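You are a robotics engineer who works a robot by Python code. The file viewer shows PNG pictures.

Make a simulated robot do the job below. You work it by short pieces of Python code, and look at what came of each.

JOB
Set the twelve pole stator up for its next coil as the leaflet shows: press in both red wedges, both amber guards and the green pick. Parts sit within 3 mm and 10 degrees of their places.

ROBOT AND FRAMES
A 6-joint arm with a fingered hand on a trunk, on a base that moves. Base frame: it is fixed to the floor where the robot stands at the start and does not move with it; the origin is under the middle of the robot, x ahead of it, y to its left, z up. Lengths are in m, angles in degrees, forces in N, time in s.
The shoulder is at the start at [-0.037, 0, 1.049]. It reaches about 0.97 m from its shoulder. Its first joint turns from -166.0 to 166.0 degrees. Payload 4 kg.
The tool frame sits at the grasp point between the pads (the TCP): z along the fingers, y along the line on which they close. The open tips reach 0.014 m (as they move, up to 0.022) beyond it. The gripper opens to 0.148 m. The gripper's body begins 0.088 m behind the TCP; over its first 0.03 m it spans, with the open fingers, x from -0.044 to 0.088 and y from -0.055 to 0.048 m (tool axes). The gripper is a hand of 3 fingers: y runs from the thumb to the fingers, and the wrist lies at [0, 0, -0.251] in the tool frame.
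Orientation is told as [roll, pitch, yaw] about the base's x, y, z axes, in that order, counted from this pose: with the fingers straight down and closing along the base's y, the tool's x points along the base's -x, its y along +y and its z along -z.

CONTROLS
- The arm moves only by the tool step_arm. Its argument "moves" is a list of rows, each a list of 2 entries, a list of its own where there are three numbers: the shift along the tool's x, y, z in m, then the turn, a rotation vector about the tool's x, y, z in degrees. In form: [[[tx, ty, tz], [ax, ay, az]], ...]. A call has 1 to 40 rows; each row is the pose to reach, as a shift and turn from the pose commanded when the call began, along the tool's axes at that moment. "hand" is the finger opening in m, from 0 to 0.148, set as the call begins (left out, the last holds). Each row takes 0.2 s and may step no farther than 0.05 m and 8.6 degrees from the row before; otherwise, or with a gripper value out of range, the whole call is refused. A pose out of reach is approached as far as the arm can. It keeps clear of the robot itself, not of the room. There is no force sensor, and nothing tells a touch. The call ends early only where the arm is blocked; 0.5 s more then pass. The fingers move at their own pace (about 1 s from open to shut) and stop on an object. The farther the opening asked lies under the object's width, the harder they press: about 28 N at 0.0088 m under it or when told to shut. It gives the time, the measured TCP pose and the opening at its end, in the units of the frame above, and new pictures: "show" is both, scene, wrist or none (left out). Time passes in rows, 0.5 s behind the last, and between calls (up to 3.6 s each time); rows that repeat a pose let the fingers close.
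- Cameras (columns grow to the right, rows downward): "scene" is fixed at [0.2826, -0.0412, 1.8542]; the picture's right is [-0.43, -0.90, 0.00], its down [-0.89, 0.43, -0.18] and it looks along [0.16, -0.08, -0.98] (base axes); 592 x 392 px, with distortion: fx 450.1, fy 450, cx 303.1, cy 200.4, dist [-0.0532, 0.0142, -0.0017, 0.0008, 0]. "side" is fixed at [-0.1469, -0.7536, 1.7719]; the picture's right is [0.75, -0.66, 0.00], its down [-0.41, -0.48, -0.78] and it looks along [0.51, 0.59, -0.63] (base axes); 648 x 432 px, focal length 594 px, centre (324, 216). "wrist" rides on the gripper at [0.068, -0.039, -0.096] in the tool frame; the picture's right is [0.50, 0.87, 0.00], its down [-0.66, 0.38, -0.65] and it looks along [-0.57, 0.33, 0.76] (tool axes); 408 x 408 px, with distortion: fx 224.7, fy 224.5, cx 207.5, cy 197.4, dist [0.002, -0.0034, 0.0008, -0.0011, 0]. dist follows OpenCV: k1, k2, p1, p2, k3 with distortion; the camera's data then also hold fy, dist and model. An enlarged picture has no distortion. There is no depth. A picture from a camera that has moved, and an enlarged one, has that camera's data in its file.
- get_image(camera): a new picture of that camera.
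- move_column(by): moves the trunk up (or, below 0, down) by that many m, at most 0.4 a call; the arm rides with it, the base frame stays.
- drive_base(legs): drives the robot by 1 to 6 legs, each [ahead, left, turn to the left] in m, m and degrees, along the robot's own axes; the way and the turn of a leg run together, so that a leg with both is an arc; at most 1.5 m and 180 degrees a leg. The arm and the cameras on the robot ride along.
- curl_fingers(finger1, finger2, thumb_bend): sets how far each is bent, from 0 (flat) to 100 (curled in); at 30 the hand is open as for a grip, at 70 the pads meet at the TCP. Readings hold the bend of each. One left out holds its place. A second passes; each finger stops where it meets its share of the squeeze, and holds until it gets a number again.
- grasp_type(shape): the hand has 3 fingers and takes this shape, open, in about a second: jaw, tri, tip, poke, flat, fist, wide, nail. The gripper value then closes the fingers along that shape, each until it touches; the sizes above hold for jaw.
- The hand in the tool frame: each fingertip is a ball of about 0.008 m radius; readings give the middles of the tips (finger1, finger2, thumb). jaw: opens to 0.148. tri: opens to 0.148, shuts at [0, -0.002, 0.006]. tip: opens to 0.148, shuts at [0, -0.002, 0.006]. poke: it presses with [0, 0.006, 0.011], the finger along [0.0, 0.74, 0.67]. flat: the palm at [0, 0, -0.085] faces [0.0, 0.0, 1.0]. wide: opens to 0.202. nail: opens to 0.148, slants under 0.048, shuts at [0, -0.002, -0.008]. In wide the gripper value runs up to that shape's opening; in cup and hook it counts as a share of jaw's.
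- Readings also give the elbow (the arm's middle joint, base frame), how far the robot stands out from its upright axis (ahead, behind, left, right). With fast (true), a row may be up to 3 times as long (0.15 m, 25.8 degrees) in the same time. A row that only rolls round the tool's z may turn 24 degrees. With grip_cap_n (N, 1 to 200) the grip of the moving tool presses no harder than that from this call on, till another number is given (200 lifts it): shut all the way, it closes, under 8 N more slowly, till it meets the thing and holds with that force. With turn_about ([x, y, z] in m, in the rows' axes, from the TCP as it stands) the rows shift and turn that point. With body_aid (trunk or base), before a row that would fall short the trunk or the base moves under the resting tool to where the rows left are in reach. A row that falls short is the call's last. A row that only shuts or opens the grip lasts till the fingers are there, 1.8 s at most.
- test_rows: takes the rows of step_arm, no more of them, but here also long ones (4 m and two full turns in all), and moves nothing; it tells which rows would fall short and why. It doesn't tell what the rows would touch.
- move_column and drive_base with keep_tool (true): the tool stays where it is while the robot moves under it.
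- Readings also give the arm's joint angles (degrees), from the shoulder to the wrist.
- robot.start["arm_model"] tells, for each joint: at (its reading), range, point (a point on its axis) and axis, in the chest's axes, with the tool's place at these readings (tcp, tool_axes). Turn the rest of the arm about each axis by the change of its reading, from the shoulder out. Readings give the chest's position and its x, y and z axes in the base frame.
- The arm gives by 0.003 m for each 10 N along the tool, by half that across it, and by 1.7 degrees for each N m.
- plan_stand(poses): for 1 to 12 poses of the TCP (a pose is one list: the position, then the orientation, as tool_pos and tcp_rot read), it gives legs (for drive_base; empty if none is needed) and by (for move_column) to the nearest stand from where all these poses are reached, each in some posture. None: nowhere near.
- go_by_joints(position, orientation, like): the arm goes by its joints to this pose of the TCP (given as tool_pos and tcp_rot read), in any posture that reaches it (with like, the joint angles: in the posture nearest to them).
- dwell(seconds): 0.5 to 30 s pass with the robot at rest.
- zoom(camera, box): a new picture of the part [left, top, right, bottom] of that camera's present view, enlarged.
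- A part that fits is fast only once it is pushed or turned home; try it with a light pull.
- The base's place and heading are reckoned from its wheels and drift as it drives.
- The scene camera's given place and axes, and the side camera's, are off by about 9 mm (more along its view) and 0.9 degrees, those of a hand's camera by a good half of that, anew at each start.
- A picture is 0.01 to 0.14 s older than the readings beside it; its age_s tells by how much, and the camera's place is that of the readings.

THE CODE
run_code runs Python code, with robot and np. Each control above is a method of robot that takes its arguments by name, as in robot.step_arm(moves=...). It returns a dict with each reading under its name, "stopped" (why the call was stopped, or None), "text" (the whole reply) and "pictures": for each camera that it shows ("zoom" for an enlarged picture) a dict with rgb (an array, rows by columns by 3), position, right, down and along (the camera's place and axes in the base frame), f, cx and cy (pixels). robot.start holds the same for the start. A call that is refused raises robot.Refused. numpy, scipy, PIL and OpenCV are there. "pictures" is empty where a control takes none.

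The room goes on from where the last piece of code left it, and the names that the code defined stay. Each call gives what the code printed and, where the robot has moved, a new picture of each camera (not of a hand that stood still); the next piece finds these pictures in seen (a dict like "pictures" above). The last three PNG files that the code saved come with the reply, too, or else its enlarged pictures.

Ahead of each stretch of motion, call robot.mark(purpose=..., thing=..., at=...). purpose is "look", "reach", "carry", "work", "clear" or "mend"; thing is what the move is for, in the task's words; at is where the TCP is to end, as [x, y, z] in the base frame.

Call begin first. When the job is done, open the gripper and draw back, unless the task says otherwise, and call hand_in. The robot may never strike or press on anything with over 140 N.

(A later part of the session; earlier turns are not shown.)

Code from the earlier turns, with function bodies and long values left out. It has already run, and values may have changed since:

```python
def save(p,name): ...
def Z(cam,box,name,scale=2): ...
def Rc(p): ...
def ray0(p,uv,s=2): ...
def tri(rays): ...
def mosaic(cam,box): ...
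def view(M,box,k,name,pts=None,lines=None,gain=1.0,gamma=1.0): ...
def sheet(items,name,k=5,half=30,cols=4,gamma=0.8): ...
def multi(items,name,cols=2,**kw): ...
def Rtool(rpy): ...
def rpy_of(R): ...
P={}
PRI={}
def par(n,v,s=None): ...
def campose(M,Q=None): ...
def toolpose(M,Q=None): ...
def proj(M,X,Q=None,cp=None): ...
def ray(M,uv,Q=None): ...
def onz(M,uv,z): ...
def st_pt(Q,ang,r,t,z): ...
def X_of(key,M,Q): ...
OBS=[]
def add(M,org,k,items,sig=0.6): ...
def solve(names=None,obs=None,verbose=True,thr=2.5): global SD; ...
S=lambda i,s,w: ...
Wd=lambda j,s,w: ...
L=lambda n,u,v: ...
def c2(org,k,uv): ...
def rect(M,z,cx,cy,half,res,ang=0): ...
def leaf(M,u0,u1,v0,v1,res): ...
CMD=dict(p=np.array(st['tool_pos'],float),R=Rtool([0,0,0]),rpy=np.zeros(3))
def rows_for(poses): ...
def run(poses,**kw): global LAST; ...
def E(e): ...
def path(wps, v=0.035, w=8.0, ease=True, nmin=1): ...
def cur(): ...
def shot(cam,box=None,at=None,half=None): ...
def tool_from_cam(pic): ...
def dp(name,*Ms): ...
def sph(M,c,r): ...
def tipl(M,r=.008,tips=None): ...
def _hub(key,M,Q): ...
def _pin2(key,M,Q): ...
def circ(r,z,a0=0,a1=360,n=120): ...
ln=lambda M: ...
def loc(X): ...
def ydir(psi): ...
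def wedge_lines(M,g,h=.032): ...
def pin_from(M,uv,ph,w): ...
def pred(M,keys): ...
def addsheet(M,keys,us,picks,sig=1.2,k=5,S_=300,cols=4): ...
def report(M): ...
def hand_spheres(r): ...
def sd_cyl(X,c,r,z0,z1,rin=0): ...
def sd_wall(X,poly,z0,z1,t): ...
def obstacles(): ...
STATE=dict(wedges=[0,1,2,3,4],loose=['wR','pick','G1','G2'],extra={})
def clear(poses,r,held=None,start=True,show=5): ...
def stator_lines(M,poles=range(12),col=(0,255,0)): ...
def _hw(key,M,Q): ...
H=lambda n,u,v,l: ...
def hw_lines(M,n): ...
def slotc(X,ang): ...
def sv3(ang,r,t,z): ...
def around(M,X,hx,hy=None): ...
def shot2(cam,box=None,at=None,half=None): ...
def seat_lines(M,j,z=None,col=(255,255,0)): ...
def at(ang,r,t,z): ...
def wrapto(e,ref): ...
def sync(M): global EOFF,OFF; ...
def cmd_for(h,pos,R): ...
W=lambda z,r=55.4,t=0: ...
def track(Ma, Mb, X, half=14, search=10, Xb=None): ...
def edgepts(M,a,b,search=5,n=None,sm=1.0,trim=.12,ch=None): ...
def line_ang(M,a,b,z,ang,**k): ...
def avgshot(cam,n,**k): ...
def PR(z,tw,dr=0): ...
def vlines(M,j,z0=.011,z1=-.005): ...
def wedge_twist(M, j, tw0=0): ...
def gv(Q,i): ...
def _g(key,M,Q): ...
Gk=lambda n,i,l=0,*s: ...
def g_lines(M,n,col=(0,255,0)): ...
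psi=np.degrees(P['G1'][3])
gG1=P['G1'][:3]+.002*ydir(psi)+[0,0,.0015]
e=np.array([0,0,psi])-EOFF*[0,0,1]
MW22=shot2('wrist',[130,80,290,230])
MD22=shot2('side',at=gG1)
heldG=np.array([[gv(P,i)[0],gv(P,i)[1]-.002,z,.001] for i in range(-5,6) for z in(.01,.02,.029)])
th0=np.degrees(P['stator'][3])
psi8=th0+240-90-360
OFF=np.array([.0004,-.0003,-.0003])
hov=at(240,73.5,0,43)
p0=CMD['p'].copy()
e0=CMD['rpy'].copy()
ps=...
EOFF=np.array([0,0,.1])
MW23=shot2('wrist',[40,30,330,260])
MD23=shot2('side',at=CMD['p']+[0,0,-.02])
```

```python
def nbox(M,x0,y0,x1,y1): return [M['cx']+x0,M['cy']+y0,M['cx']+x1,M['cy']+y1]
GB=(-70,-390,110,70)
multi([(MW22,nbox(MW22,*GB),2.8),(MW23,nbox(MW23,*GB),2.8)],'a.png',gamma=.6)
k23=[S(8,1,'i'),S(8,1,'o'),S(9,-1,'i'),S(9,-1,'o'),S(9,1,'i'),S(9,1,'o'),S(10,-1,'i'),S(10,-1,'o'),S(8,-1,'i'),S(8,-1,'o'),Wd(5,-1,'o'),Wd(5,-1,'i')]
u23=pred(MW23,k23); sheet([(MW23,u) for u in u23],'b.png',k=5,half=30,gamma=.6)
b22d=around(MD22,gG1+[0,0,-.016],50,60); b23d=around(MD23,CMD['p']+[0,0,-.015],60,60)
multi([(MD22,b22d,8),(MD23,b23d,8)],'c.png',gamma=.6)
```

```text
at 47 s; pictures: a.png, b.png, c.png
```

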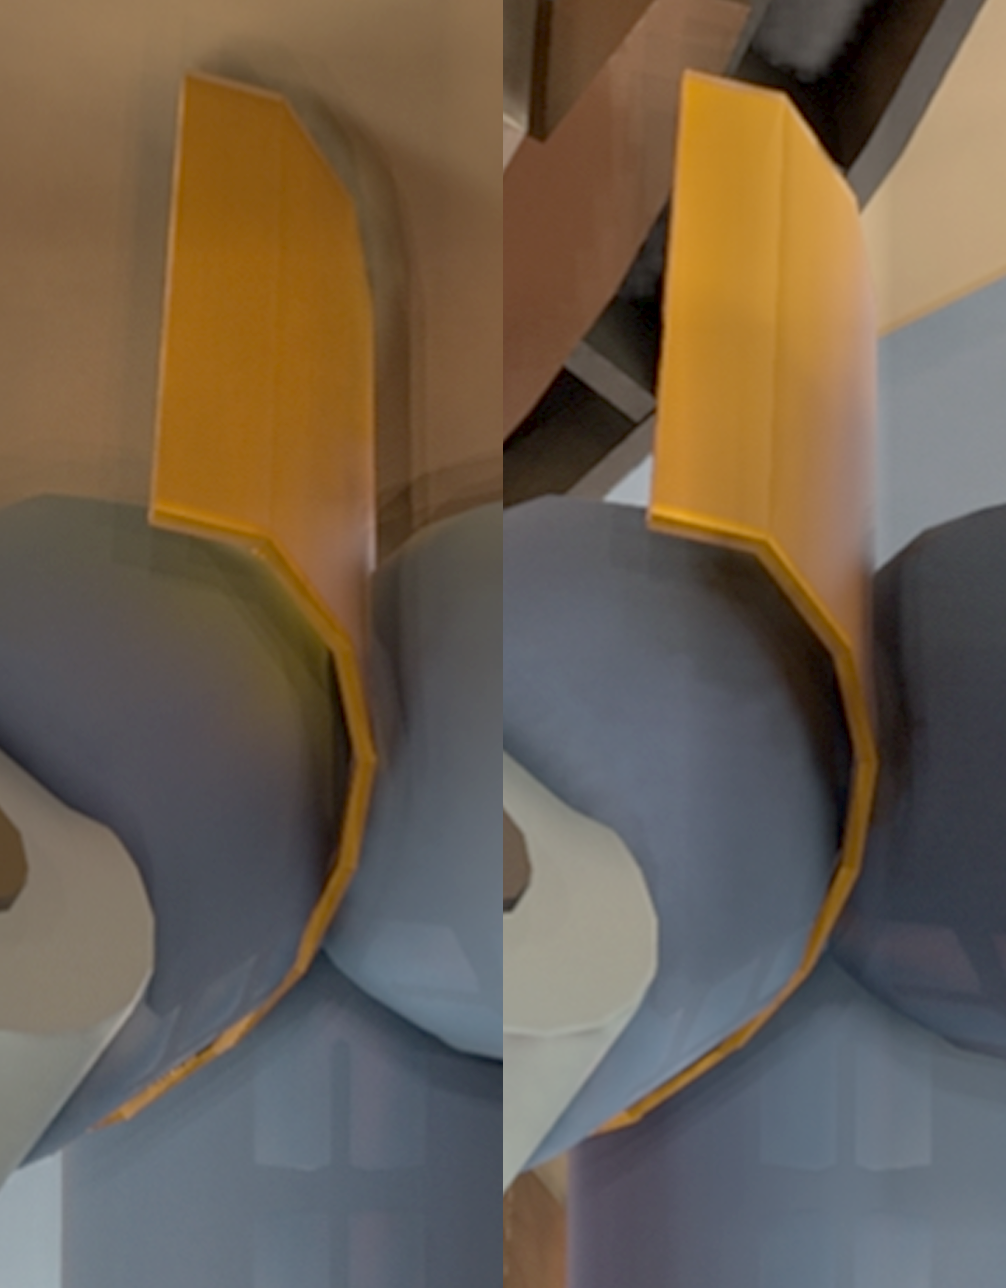

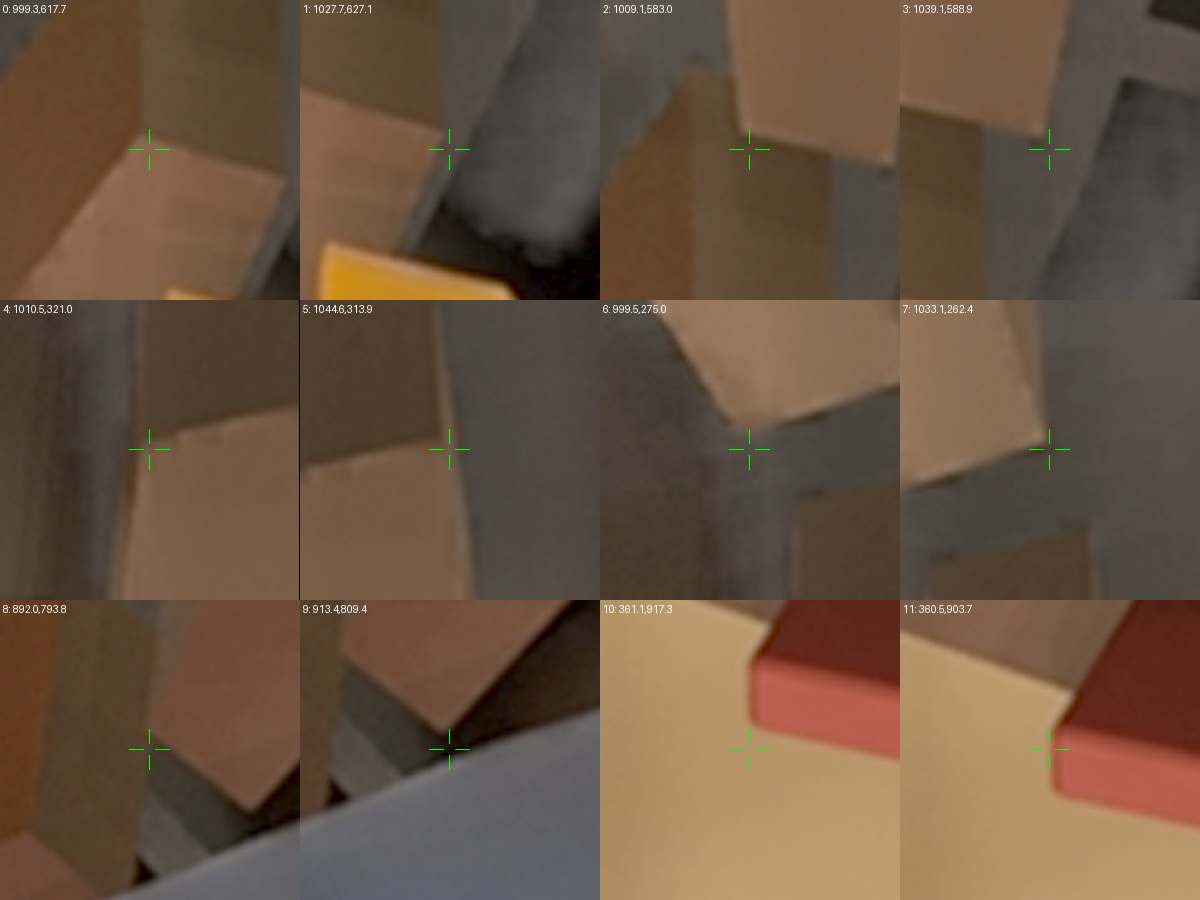

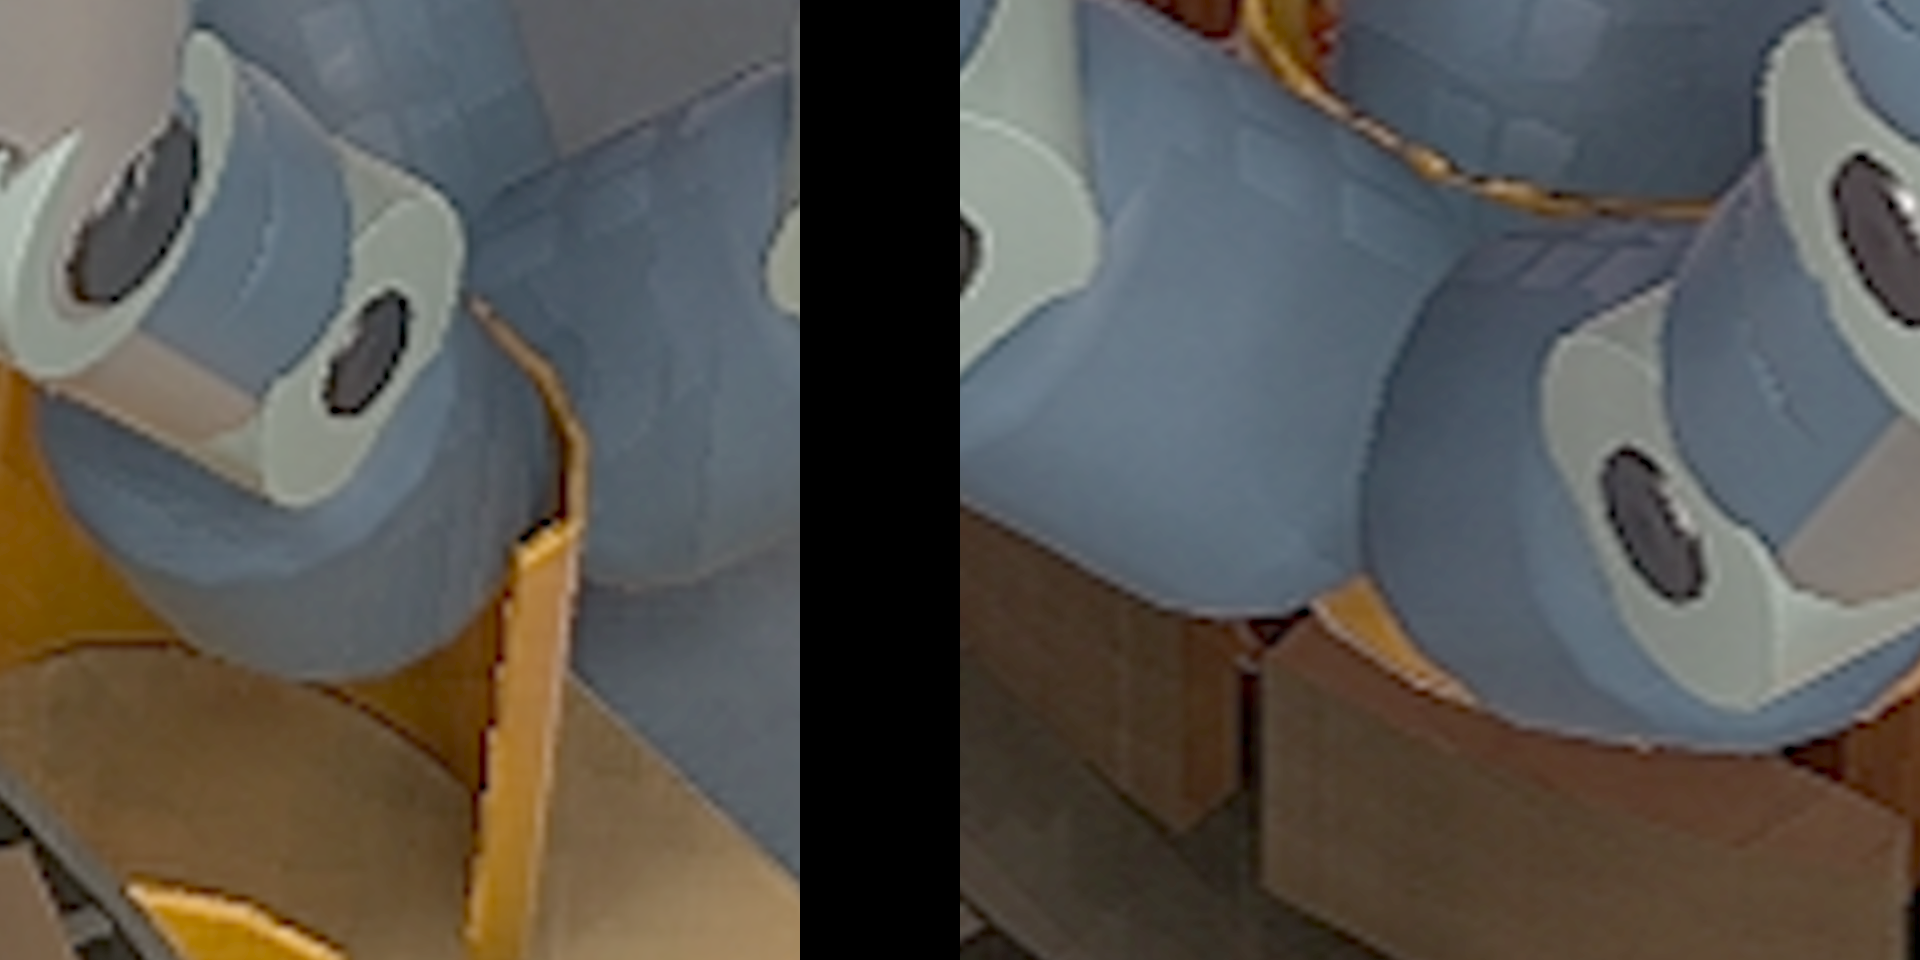

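```python
dp('dp23',MW23,MD23); dp('dp22',MW22,MD22); PRI['dp22']=(np.zeros(6),np.array([.0005]*3+[.001]*3))
addsheet(MW23,k23,u23,[(142,133),(443,132),(741,131),(1043,136),(141,445),(441,440),(738,436),(1044,439),(147,733),(444,733),(752,722,2.5),(1052,730,2.5)],sig=1.0)
o23=nbox(MW23,*GB)[:2]; o23=(o23[0]-503/2.8,o23[1])
add(MW23,o23,2.8,[(Gk('hG1',5),(648,519)),(Gk('hG1',4),(761,545)),(Gk('hG1',3),(843,651)),(Gk('hG1',2),(866,760)),(Gk('hG1',1),(848,868)),(Gk('hG1',0),(804,971)),(Gk('hG1',5,1,1),(686,69)),(Gk('hG1',4,1,1),(784,94)),(Gk('hG1',3,1,1),(856,192))],.9)
add(MW23,o23,2.8,[(Gk('hG1',-1),(736,1046)),(Gk('hG1',-2),(636,1118))],2)
b=around(MD23,CMD['p']+[0,0,-.025],110,110)
add(MD23,b[:2],5,[(Gk('hG1',-5),(462,77)),(Gk('hG1',-4),(424,108))],.7)
add(MD22,b22d[:2],8,[(Gk('hG1',-5),(520,552)),(Gk('hG1',-4),(573,522)),(Gk('hG1',-3),(578,440)),(Gk('hG1',-2),(545,372))],.8)
b=around(MD22,gG1+[0,0,-.008],80,100); add(MD22,b[:2],4.8,[(Gk('hG1',-5,1),(1301-880,868))],1.2)
solve(['hG1','dp22','dp23'],[o_ for o_ in OBS if o_[0].get('dp') in('dp22','dp23')])
print(P['hG1'][:3]*1e3,np.degrees(P['hG1'][3:]),SD['hG1']*1e3,P['dp22']*1e3,SD['dp23']*1e3); report(MW23)
for l in(0,1):
    for i in(5,4,0,-4,-5): print(i,l,slotc(X_of(Gk('hG1',i,l),MW23,P),240))
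multi([(MD22,around(MD22,gG1+[0,0,-.016],60,70),6,dict(lines=g_lines(MD22,'hG1'))),(MD23,around(MD23,CMD['p']+[0,0,-.013],70,70),6,dict(lines=g_lines(MD23,'hG1')))],'c.png',gamma=.6)
```

```text
rms(sig) 0.6390057989386989
[ 1.1086 -2.104   0.2288] [-0.6951  2.4383 -3.8764] [0.1221 0.0743 0.2041 2.5463 2.5403 4.2055] [ 0.6586 -0.7988  0.0148 -0.0605 -0.0141  0.046 ] [0.0946 0.0891 0.1936 1.862  2.0186 1.1194]
true [ 0.3861 -0.1623  0.9461] [  0.0282  -0.0374 112.852 ]  true-cmd mm [ 0.3293 -0.4682  0.6046] true-read [-0.0707 -0.1682  0.9046] true-cam [-0.6406 -1.8769  1.78  ] [  0.1925  -0.3116 112.7592]
5 0 [57.4855 14.7203 44.0891]
4 0 [61.1254 15.78   44.1744]
0 0 [71.5243  1.2323 43.674 ]
-4 0 [ 63.2514 -14.6108  42.9116]
-5 0 [ 59.4991 -14.0638  42.8931]
5 1 [57.8191 15.9924 14.0371]
4 1 [61.4591 17.0521 14.1223]
0 1 [71.8579  2.5043 13.622 ]
-4 1 [ 63.585  -13.3387  12.8595]
-5 1 [ 59.8327 -12.7918  12.841 ]
at 47 s; pictures: c.png
```

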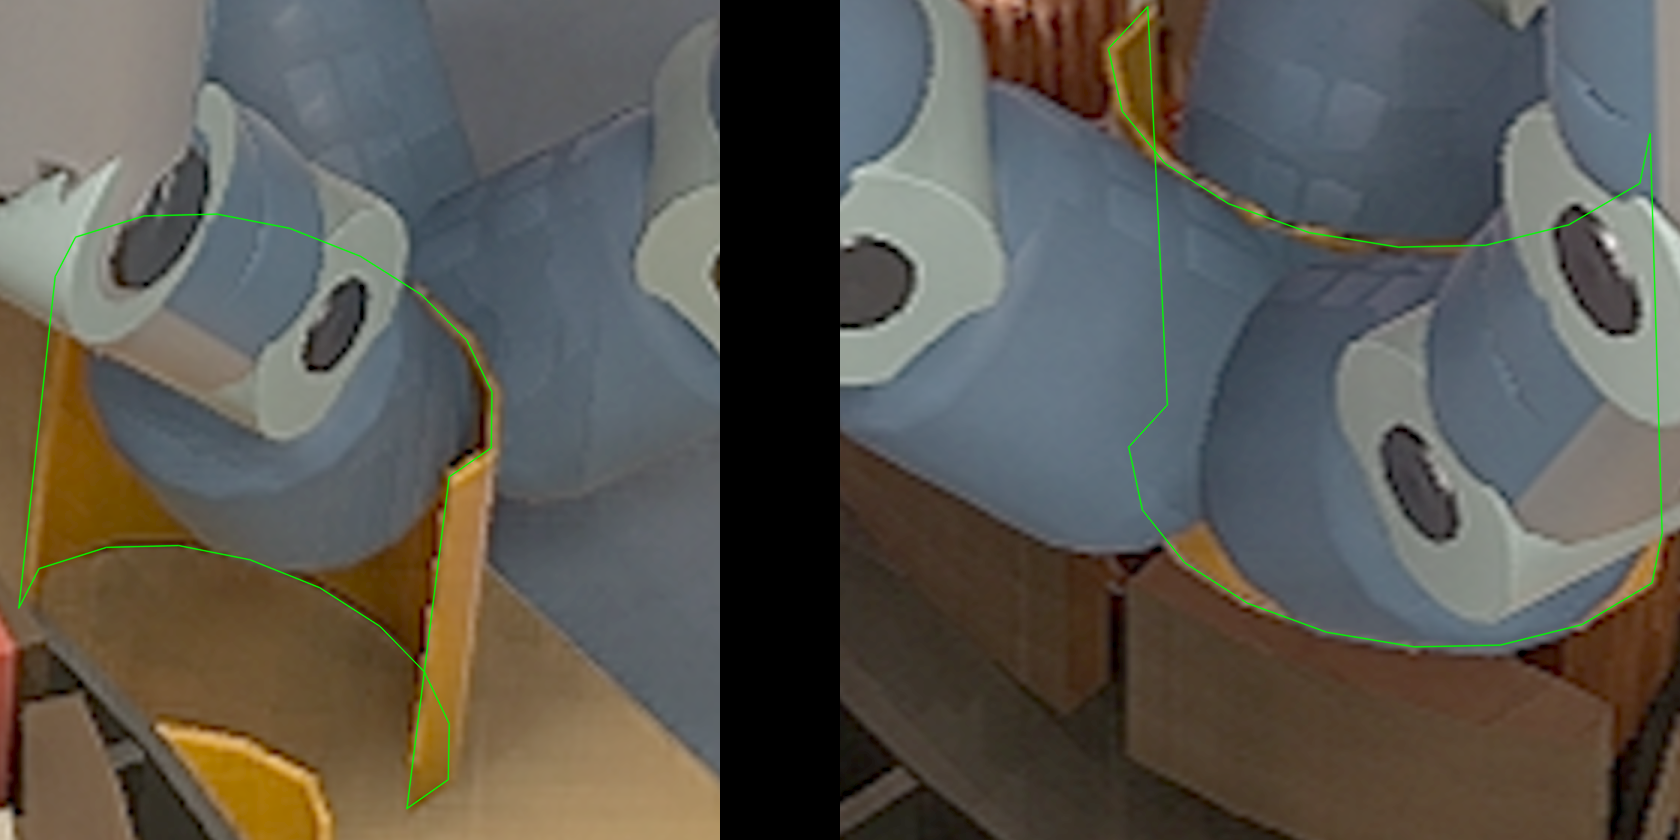

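```python
sync(MW23)
Rg=Rtool([0,0,psi8])
Gp=lambda z,r=71.5,t=0,h='hG1',ang=240:cmd_for(P[h],st_pt(P,ang,r/1e3,t/1e3,z/1e3),Rtool([0,0,th0+ang-90]))
a=Gp(41); ps=[((CMD['p']+a[0])/2,(CMD['rpy']+a[1])/2),Gp(39.5),Gp(35.5),Gp(32.5)]; print(ps[-1]); clear(ps,9,heldG[:0],show=3)
r=run(ps)
def look_guard(n,ang,keys):
    MW=shot2('wrist',[130,40,270,215]); MD_=shot2('side',at=CMD['p']+[0,0,-.02])
    us=pred(MW,keys); sheet([(MW,u) for u in us],'a.png',k=5,half=30,gamma=.6)
    bd=around(MD_,CMD['p']+[0,0,-.018],70,75)
    multi([(MW,nbox(MW,-170,-470,130,-20),2,dict(lines=g_lines(MW,n)+stator_lines(MW,[7,8,9,10],(0,255,255)))),(MD_,bd,6,dict(lines=g_lines(MD_,n)))],'b.png',gamma=.6)
    return MW,MD_,us,bd
k24=[S(8,1,'i'),S(9,-1,'i'),S(9,-1,'o'),S(9,1,'i'),S(9,1,'o'),S(10,-1,'i'),S(10,-1,'o'),S(10,1,'i'),Gk('hG1',5,1,1),Gk('hG1',4,1,1),Gk('hG1',5),Gk('hG1',2)]
MW24,MD24,u24,b24=look_guard('hG1',240,k24)
```

```text
(array([ 0.3853, -0.1605,  0.9343]), array([  -0.6406,   -2.4225, -251.2261]))
clearance: [('shaft', 8.5, 'row0', 'sph48'), ('coils', 11.7, 'row3', 'sph62'), ('stator', 15.8, 'row3', 'sph62')]
t 47.7 stopped None pos [0.3866, -0.1616, 0.9348] err mm [ 1.3007 -1.0828  0.4714] rot [-0.5, -2.4, 108.7] w 0.0005
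   tips [[0.0056, 0.0038, 0.0049], [-0.0054, 0.0044, 0.005], [0.0007, -0.0069, 0.0051]] q [23.5, 12.0, 0.0, 109.7, 8.1, 50.4, 132.8] bend [70.0, 71.0, 70.0]
at 48 s; pictures: scene, wrist, side, a.png, b.png
```

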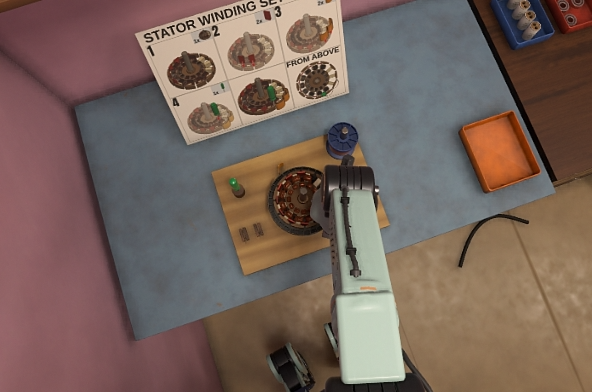

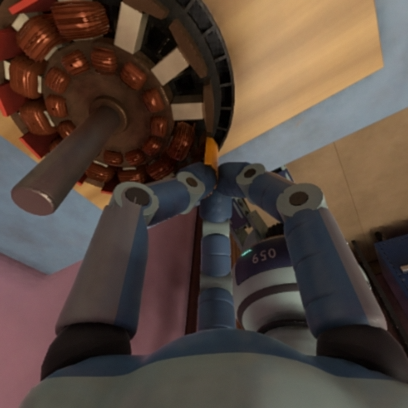

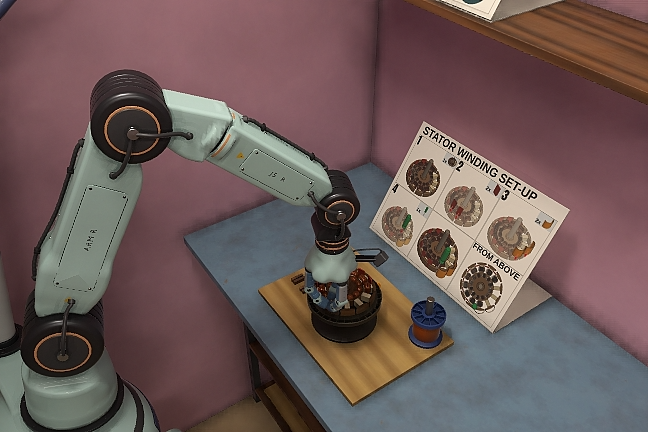

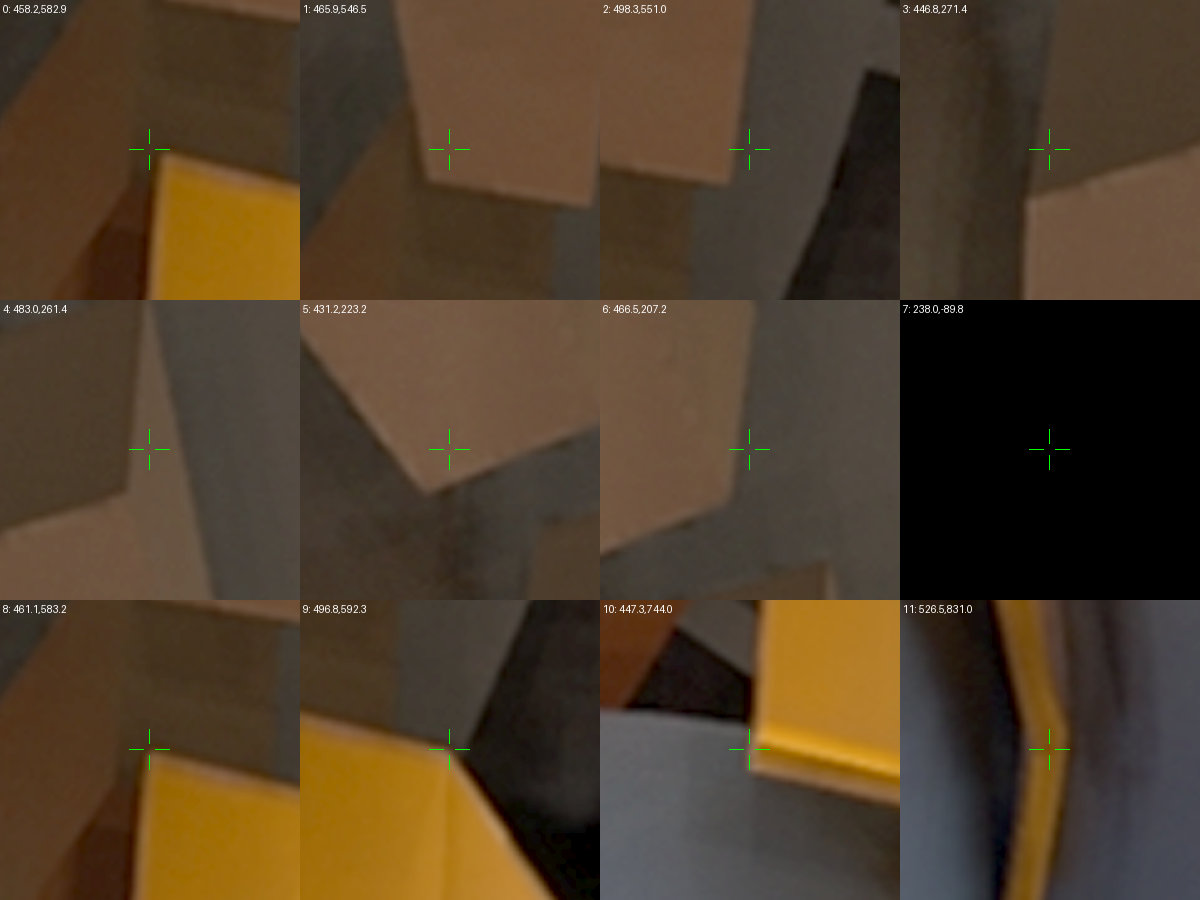

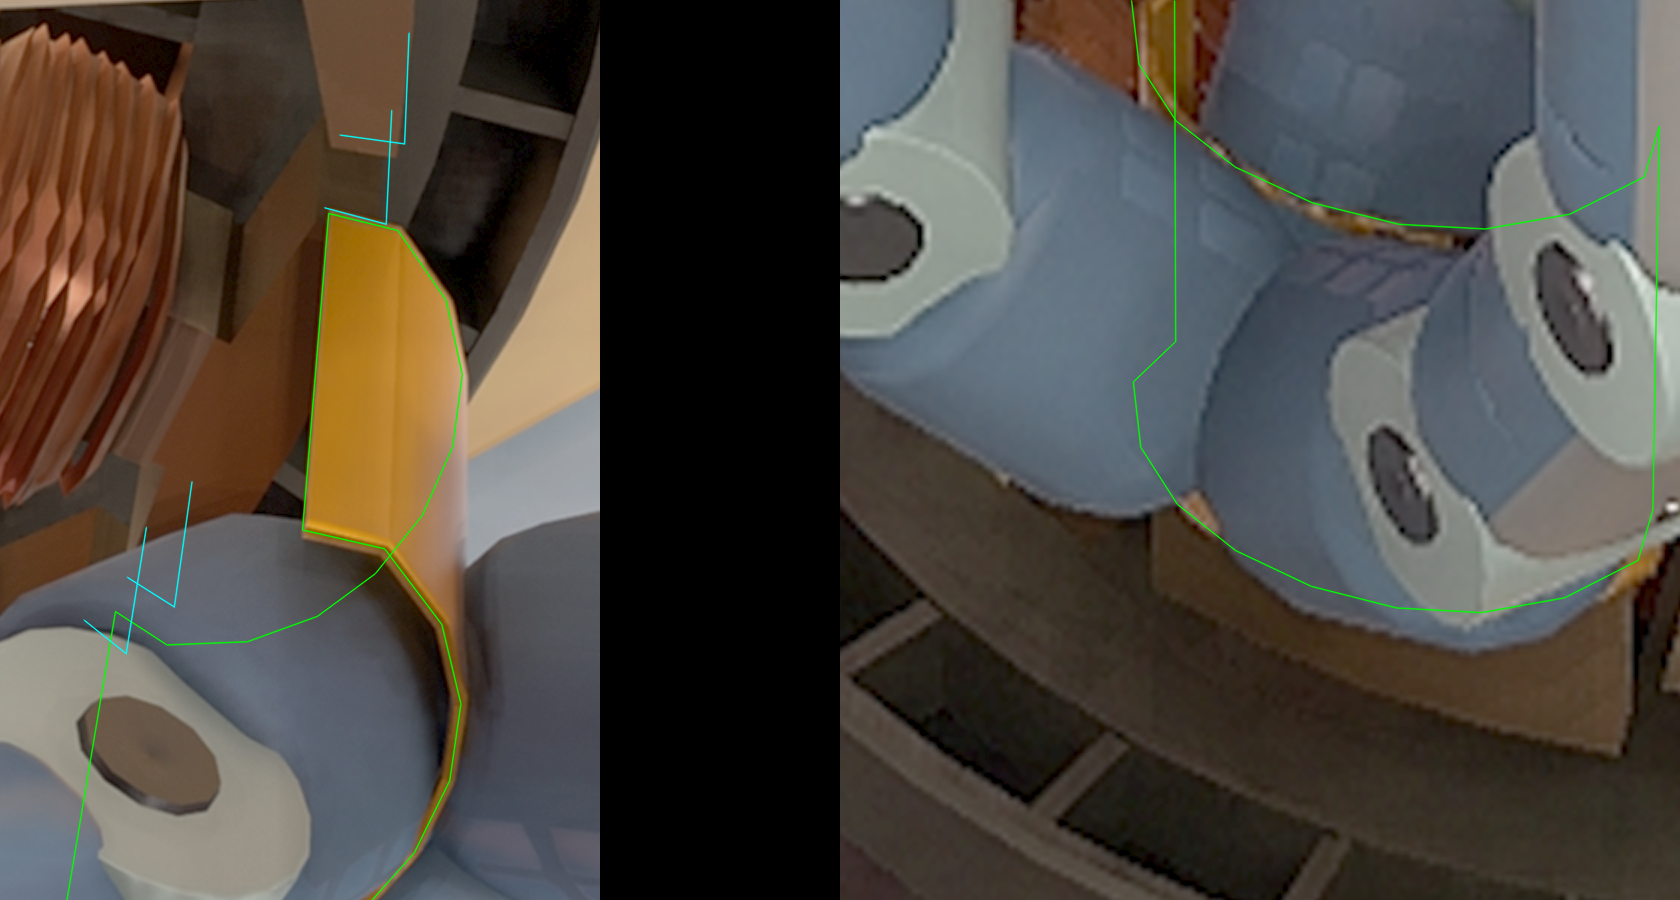

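```python
MW24b=shot2('wrist',[0,0,260,230])
k24b=[S(10,1,'i'),S(10,1,'o'),S(11,-1,'i'),Wd(5,-1,'o'),Wd(4,-1,'o'),Wd(4,1,'o'),Wd(3,1,'o'),Wd(3,-1,'o'),Wd(2,1,'o'),Wd(2,-1,'o'),Wd(1,1,'o'),S(5,1,'o')]
u24b=pred(MW24b,k24b); sheet([(MW24b,u) for u in u24b],'a.png',k=5,half=30,gamma=.6)
b24=around(MD24,CMD['p']+[0,0,-.013],75,80)
view(MD24,b24,8,'b.png',gamma=.6)
view(MW24b,[0,0,1560,1380],.8,'c.png',gamma=.7)
```

```text
at 48 s; pictures: a.png, b.png, c.png
```

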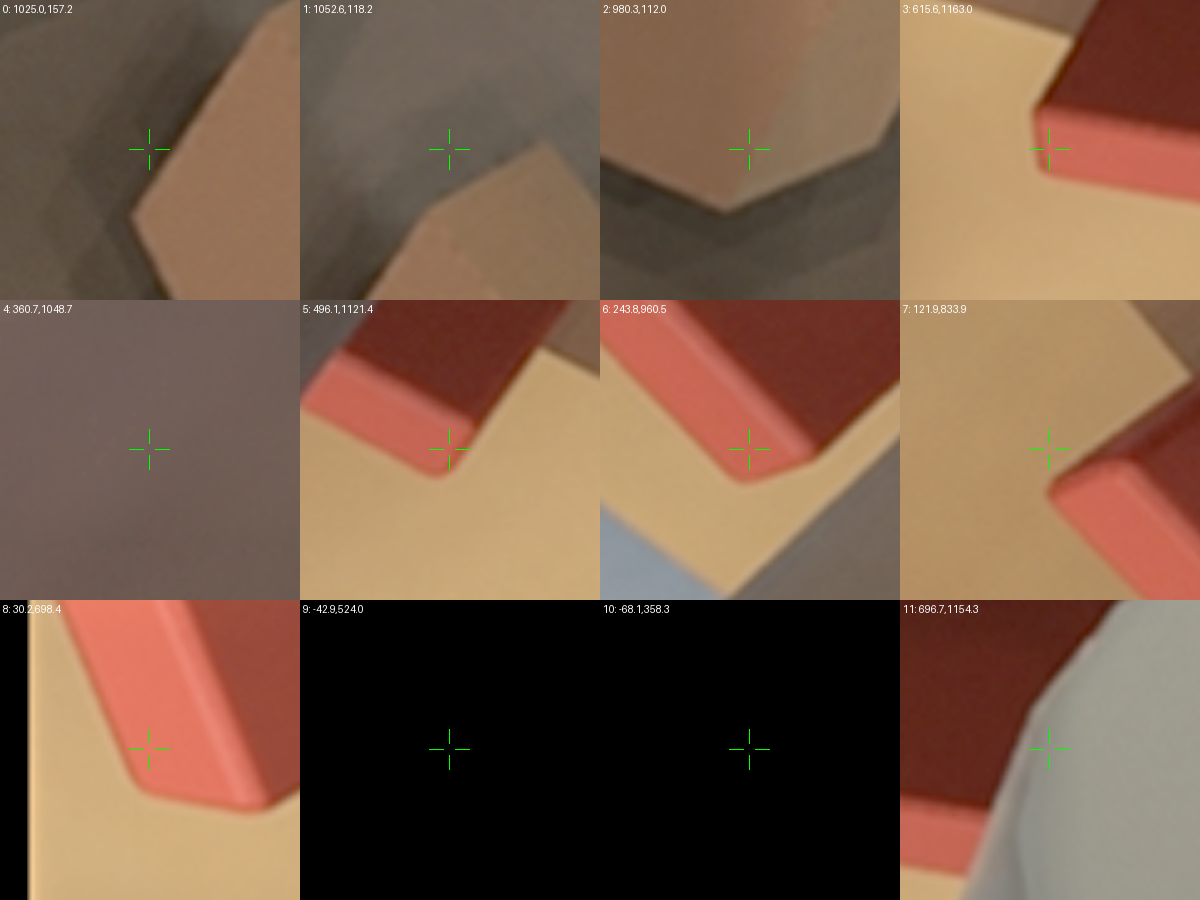

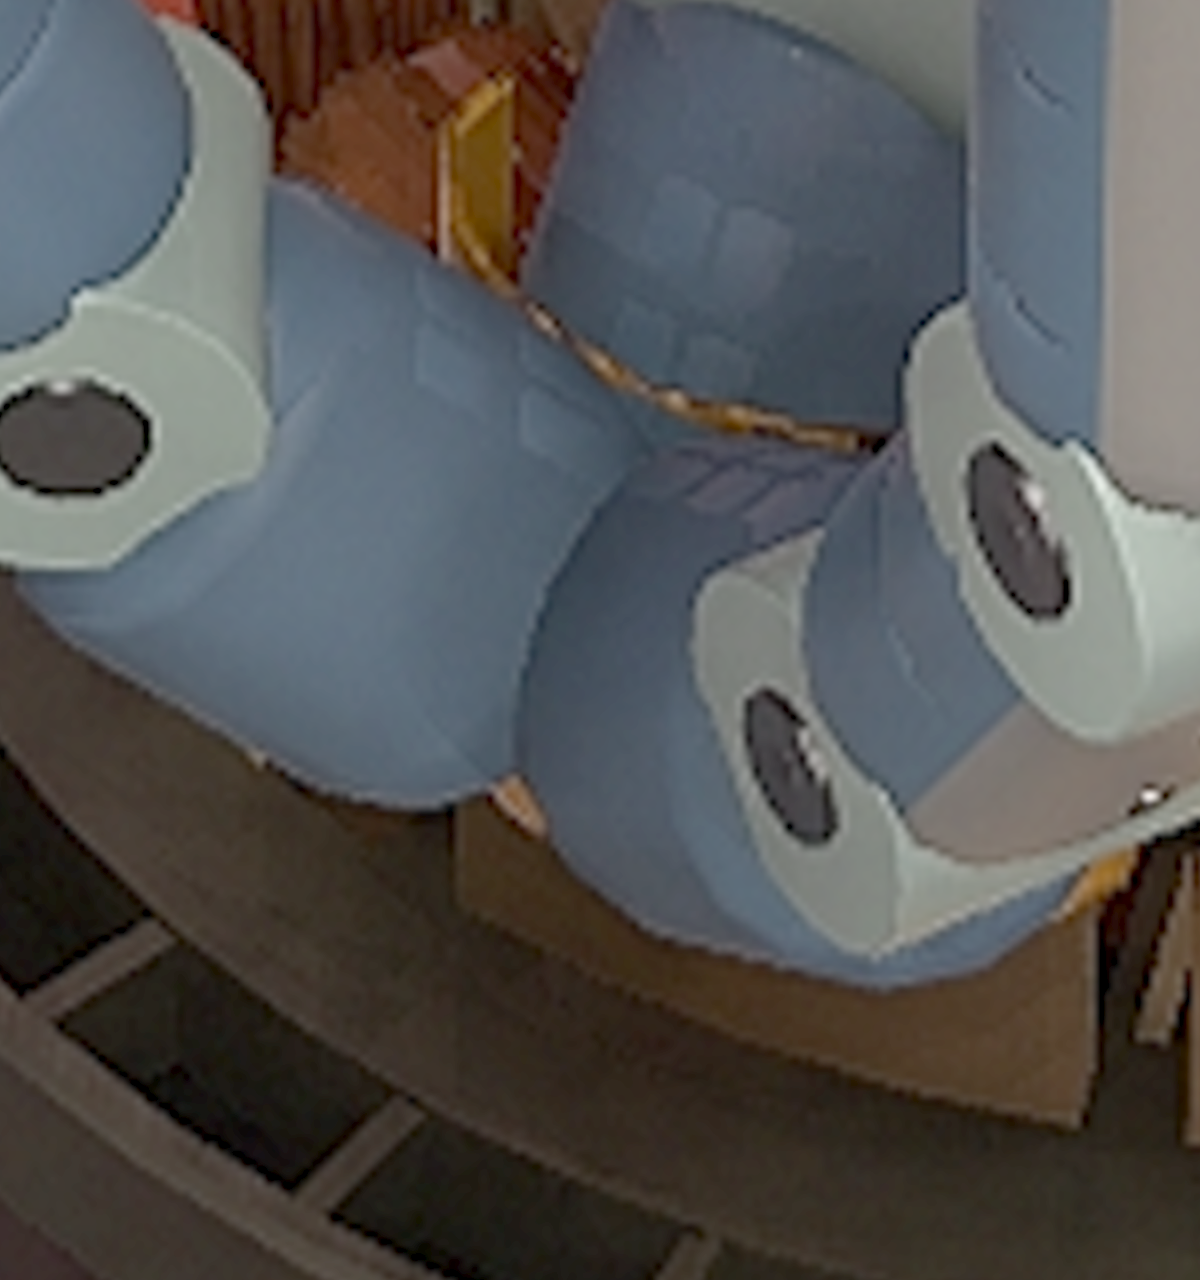

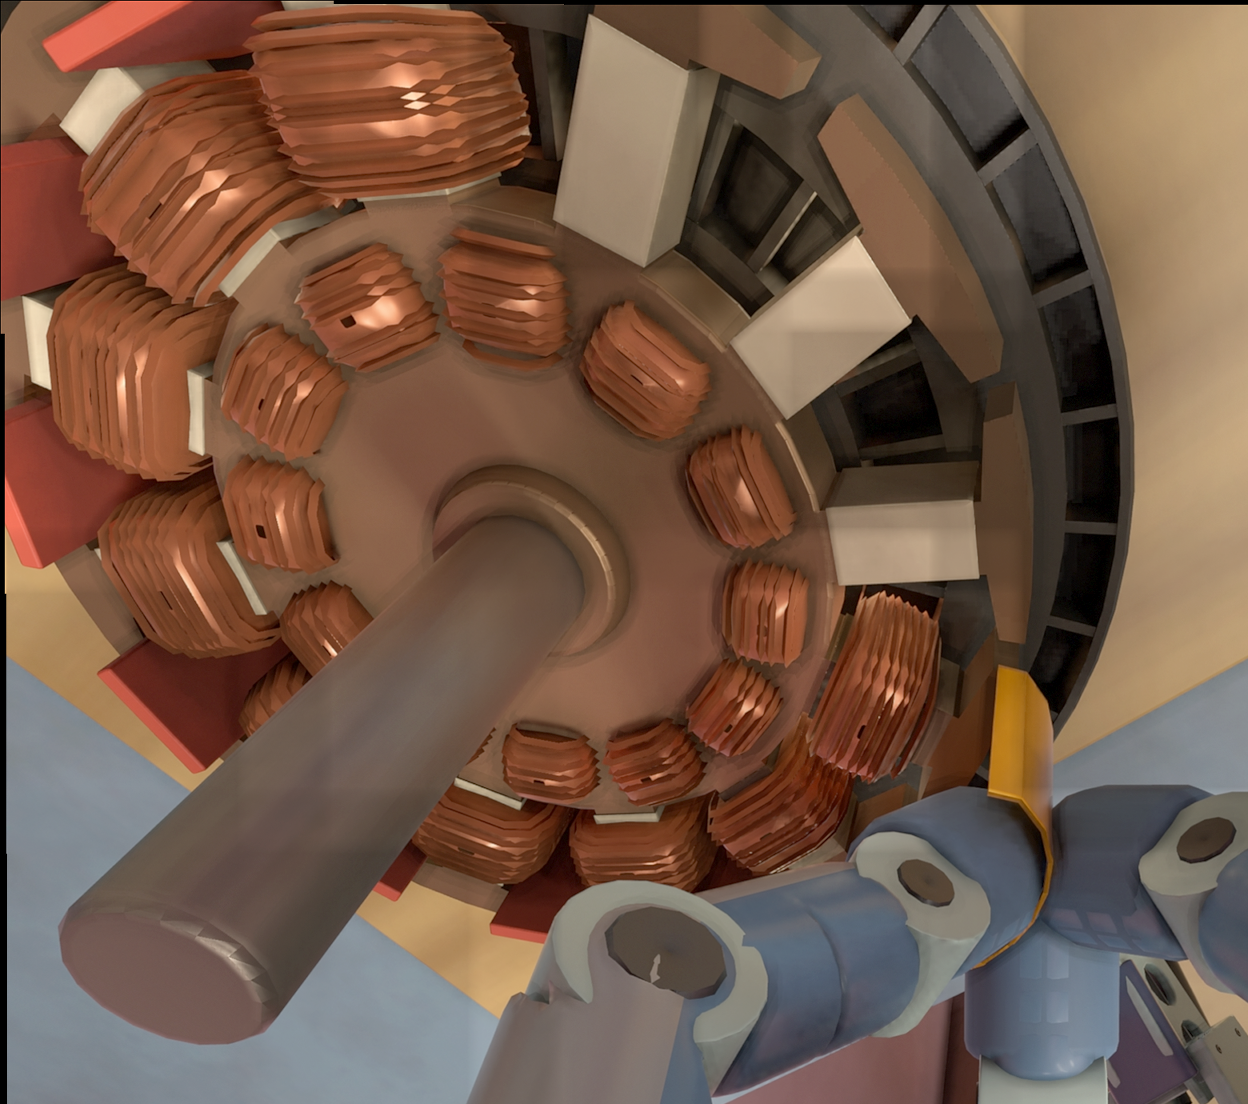

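```python
dp('dp24',MW24,MD24,MW24b); PRI['dp24']=(np.zeros(6),np.array([.001]*3+[.004]*3))
addsheet(MW24,k24,u24,[None,(427,180),(729,186),(1027,201),(126,491),(427,495),(731,499),None,(149,752),(452,752),(750,752),(1046,738,2.5)],sig=1.0)
addsheet(MW24b,k24b,u24b,[(131,216),(426,211),(724,212),(1039,174,2),None,(442,483,2),(742,489,2),(1044,492,2),(139,793,2),None,None,None],sig=1.0)
add(MD24,b24[:2],8,[(Gk('hG1',-5),(512,78)),(Gk('hG1',-4),(450,126)),(Gk('hG1',3,1,1),(1132,872))],.7)
solve(['hG1','dp22','dp23','dp24'],[o_ for o_ in OBS if o_[0].get('dp') in('dp22','dp23','dp24')])
print(P['hG1'][:3]*1e3,np.degrees(P['hG1'][3:]),SD['dp24']*1e3); report(MW24)
def gshow(n,M,ang):
    for l in(0,1): print(l,[np.round(slotc(X_of(Gk(n,i,l),M,P),ang),2).tolist() for i in(5,4,0,-4,-5)])
gshow('hG1',MW24,240)
view(MD24,b24,8,'b.png',gamma=.6,lines=g_lines(MD24,'hG1')+stator_lines(MD24,[8],(0,255,255)))
```

```text
rms(sig) 2.0735728096912744
  big side ('g', 'hG1', 3, 1, 1) [-12.2819   6.6355]
[ 1.2748 -2.1537 -0.0397] [-0.7203  2.4616 -4.0819] [0.0807 0.0765 0.166  2.0869 2.4575 0.75  ]
true [ 0.386  -0.1618  0.935 ] [ -0.4805  -2.3888 108.8911]  true-cmd mm [ 0.6897 -1.2688  0.6576] true-read [ 0.3604 -0.8007  0.053 ] true-cam [ 0.1557 -0.4957  0.9902] [ -0.5629  -2.2634 108.7112]
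0 [[58.32, 15.45, 32.8], [62.02, 16.27, 32.81], [71.44, 1.06, 32.81], [62.14, -14.22, 32.76], [58.43, -13.43, 32.75]]
1 [[58.4, 15.49, 2.72], [62.11, 16.31, 2.73], [71.52, 1.1, 2.73], [62.22, -14.18, 2.68], [58.52, -13.39, 2.67]]
at 48 s; pictures: b.png
```

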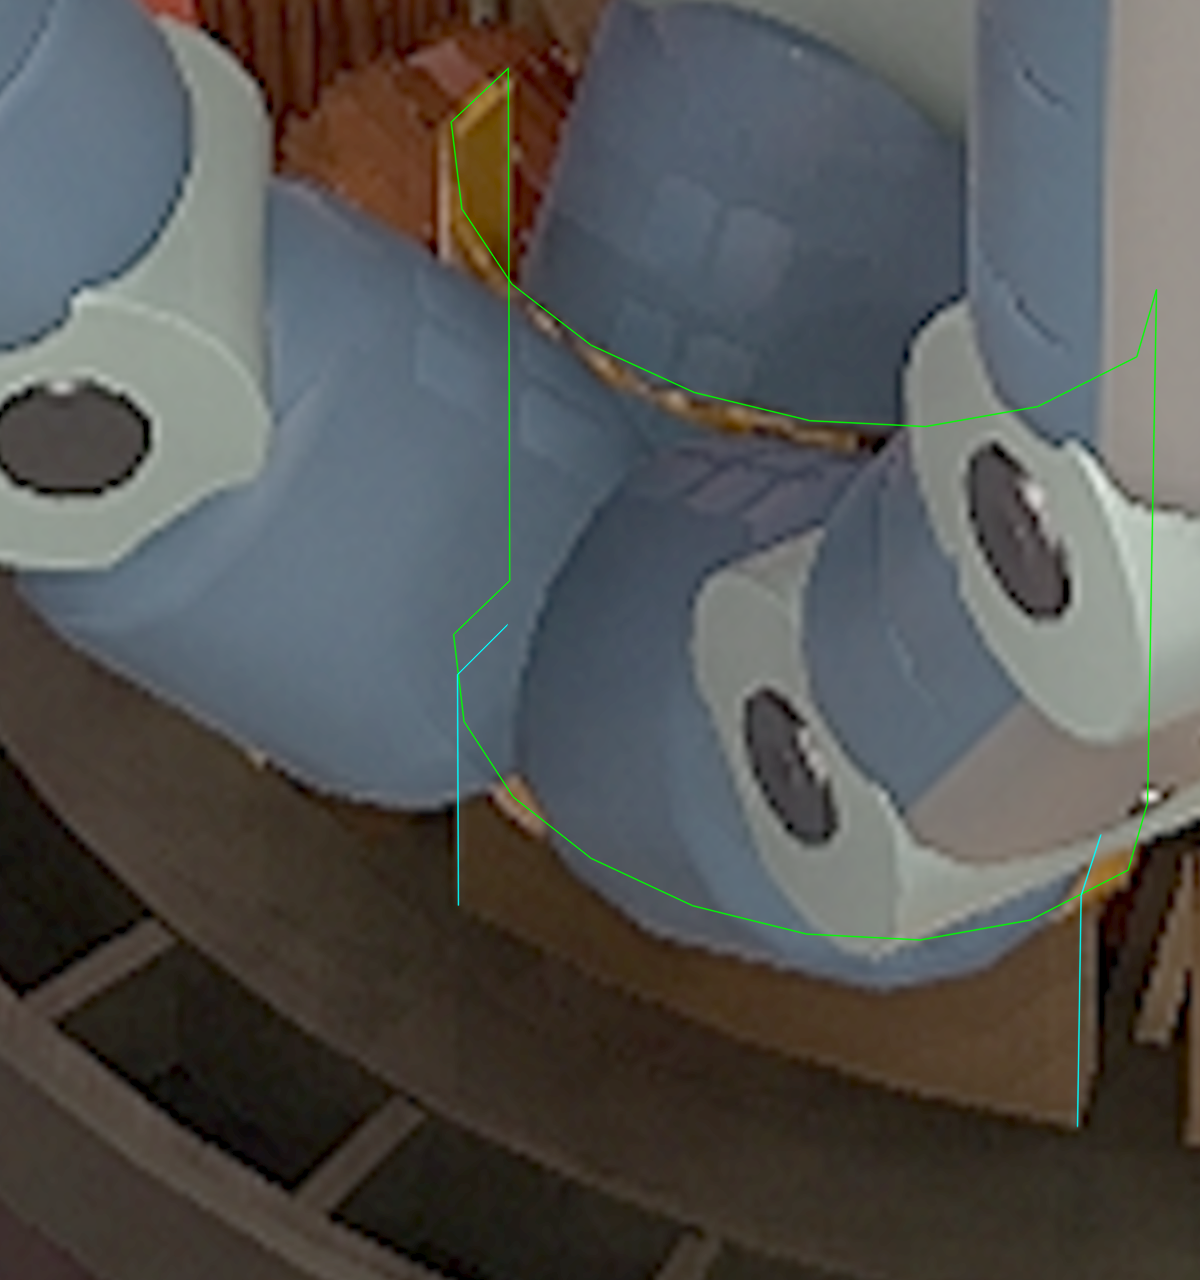

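```python
M_,k_,u_,s_=OBS[-1]; OBS[-1]=(M_,Gk('hG1',4,1,1),u_,1.0)
solve(['hG1','dp22','dp23','dp24'],[o_ for o_ in OBS if o_[0].get('dp') in('dp22','dp23','dp24')])
report(MW24); gshow('hG1',MW24,240); sync(MW24)
r=run([Gp(31.2)])
k25=[S(8,1,'i'),S(9,-1,'i'),S(9,-1,'o'),S(9,1,'i'),S(9,1,'o'),S(10,-1,'i'),S(10,1,'i'),S(11,-1,'i'),Wd(5,-1,'o'),Wd(3,-1,'o'),Wd(2,1,'o'),Gk('hG1',5,1,1)]
MW25=shot2('wrist',[0,0,260,230]); MD25=shot2('side',at=CMD['p']+[0,0,-.02]); u25=pred(MW25,k25)
sheet([(MW25,u) for u in u25],'a.png',k=5,half=30,gamma=.6)
b25=around(MD25,CMD['p']+[0,0,-.013],75,80); view(MD25,b25,8,'b.png',gamma=.6,lines=g_lines(MD25,'hG1')+stator_lines(MD25,[8],(0,255,255)))
```

```text
rms(sig) 0.6018865030544831
true [ 0.386  -0.1618  0.9349] [ -0.4831  -2.4579 108.8847]  true-cmd mm [ 0.6912 -1.275   0.5828] true-read [ 0.3619 -0.8068 -0.0218] true-cam [ 0.1572 -0.5018  0.9154] [ -0.5629  -2.2634 108.7112]
0 [[58.4, 15.34, 32.48], [62.1, 16.15, 32.49], [71.47, 0.92, 32.52], [62.13, -14.34, 32.5], [58.42, -13.53, 32.49]]
1 [[58.47, 15.33, 2.4], [62.18, 16.14, 2.41], [71.55, 0.91, 2.44], [62.2, -14.35, 2.42], [58.5, -13.55, 2.41]]
t 48.4 stopped None pos [0.385, -0.1588, 0.9322] err mm [ 0.0796  0.8811 -0.8015] rot [-0.5, -2.4, 108.7] w 0.0005
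   tips [[0.0056, 0.0038, 0.0049], [-0.0054, 0.0044, 0.005], [0.0007, -0.0069, 0.0051]] q [23.4, 12.0, 0.0, 109.9, 8.1, 50.2, 132.9] bend [70.0, 71.0, 70.0]
at 48 s; pictures: scene, wrist, side, a.png, b.png
```

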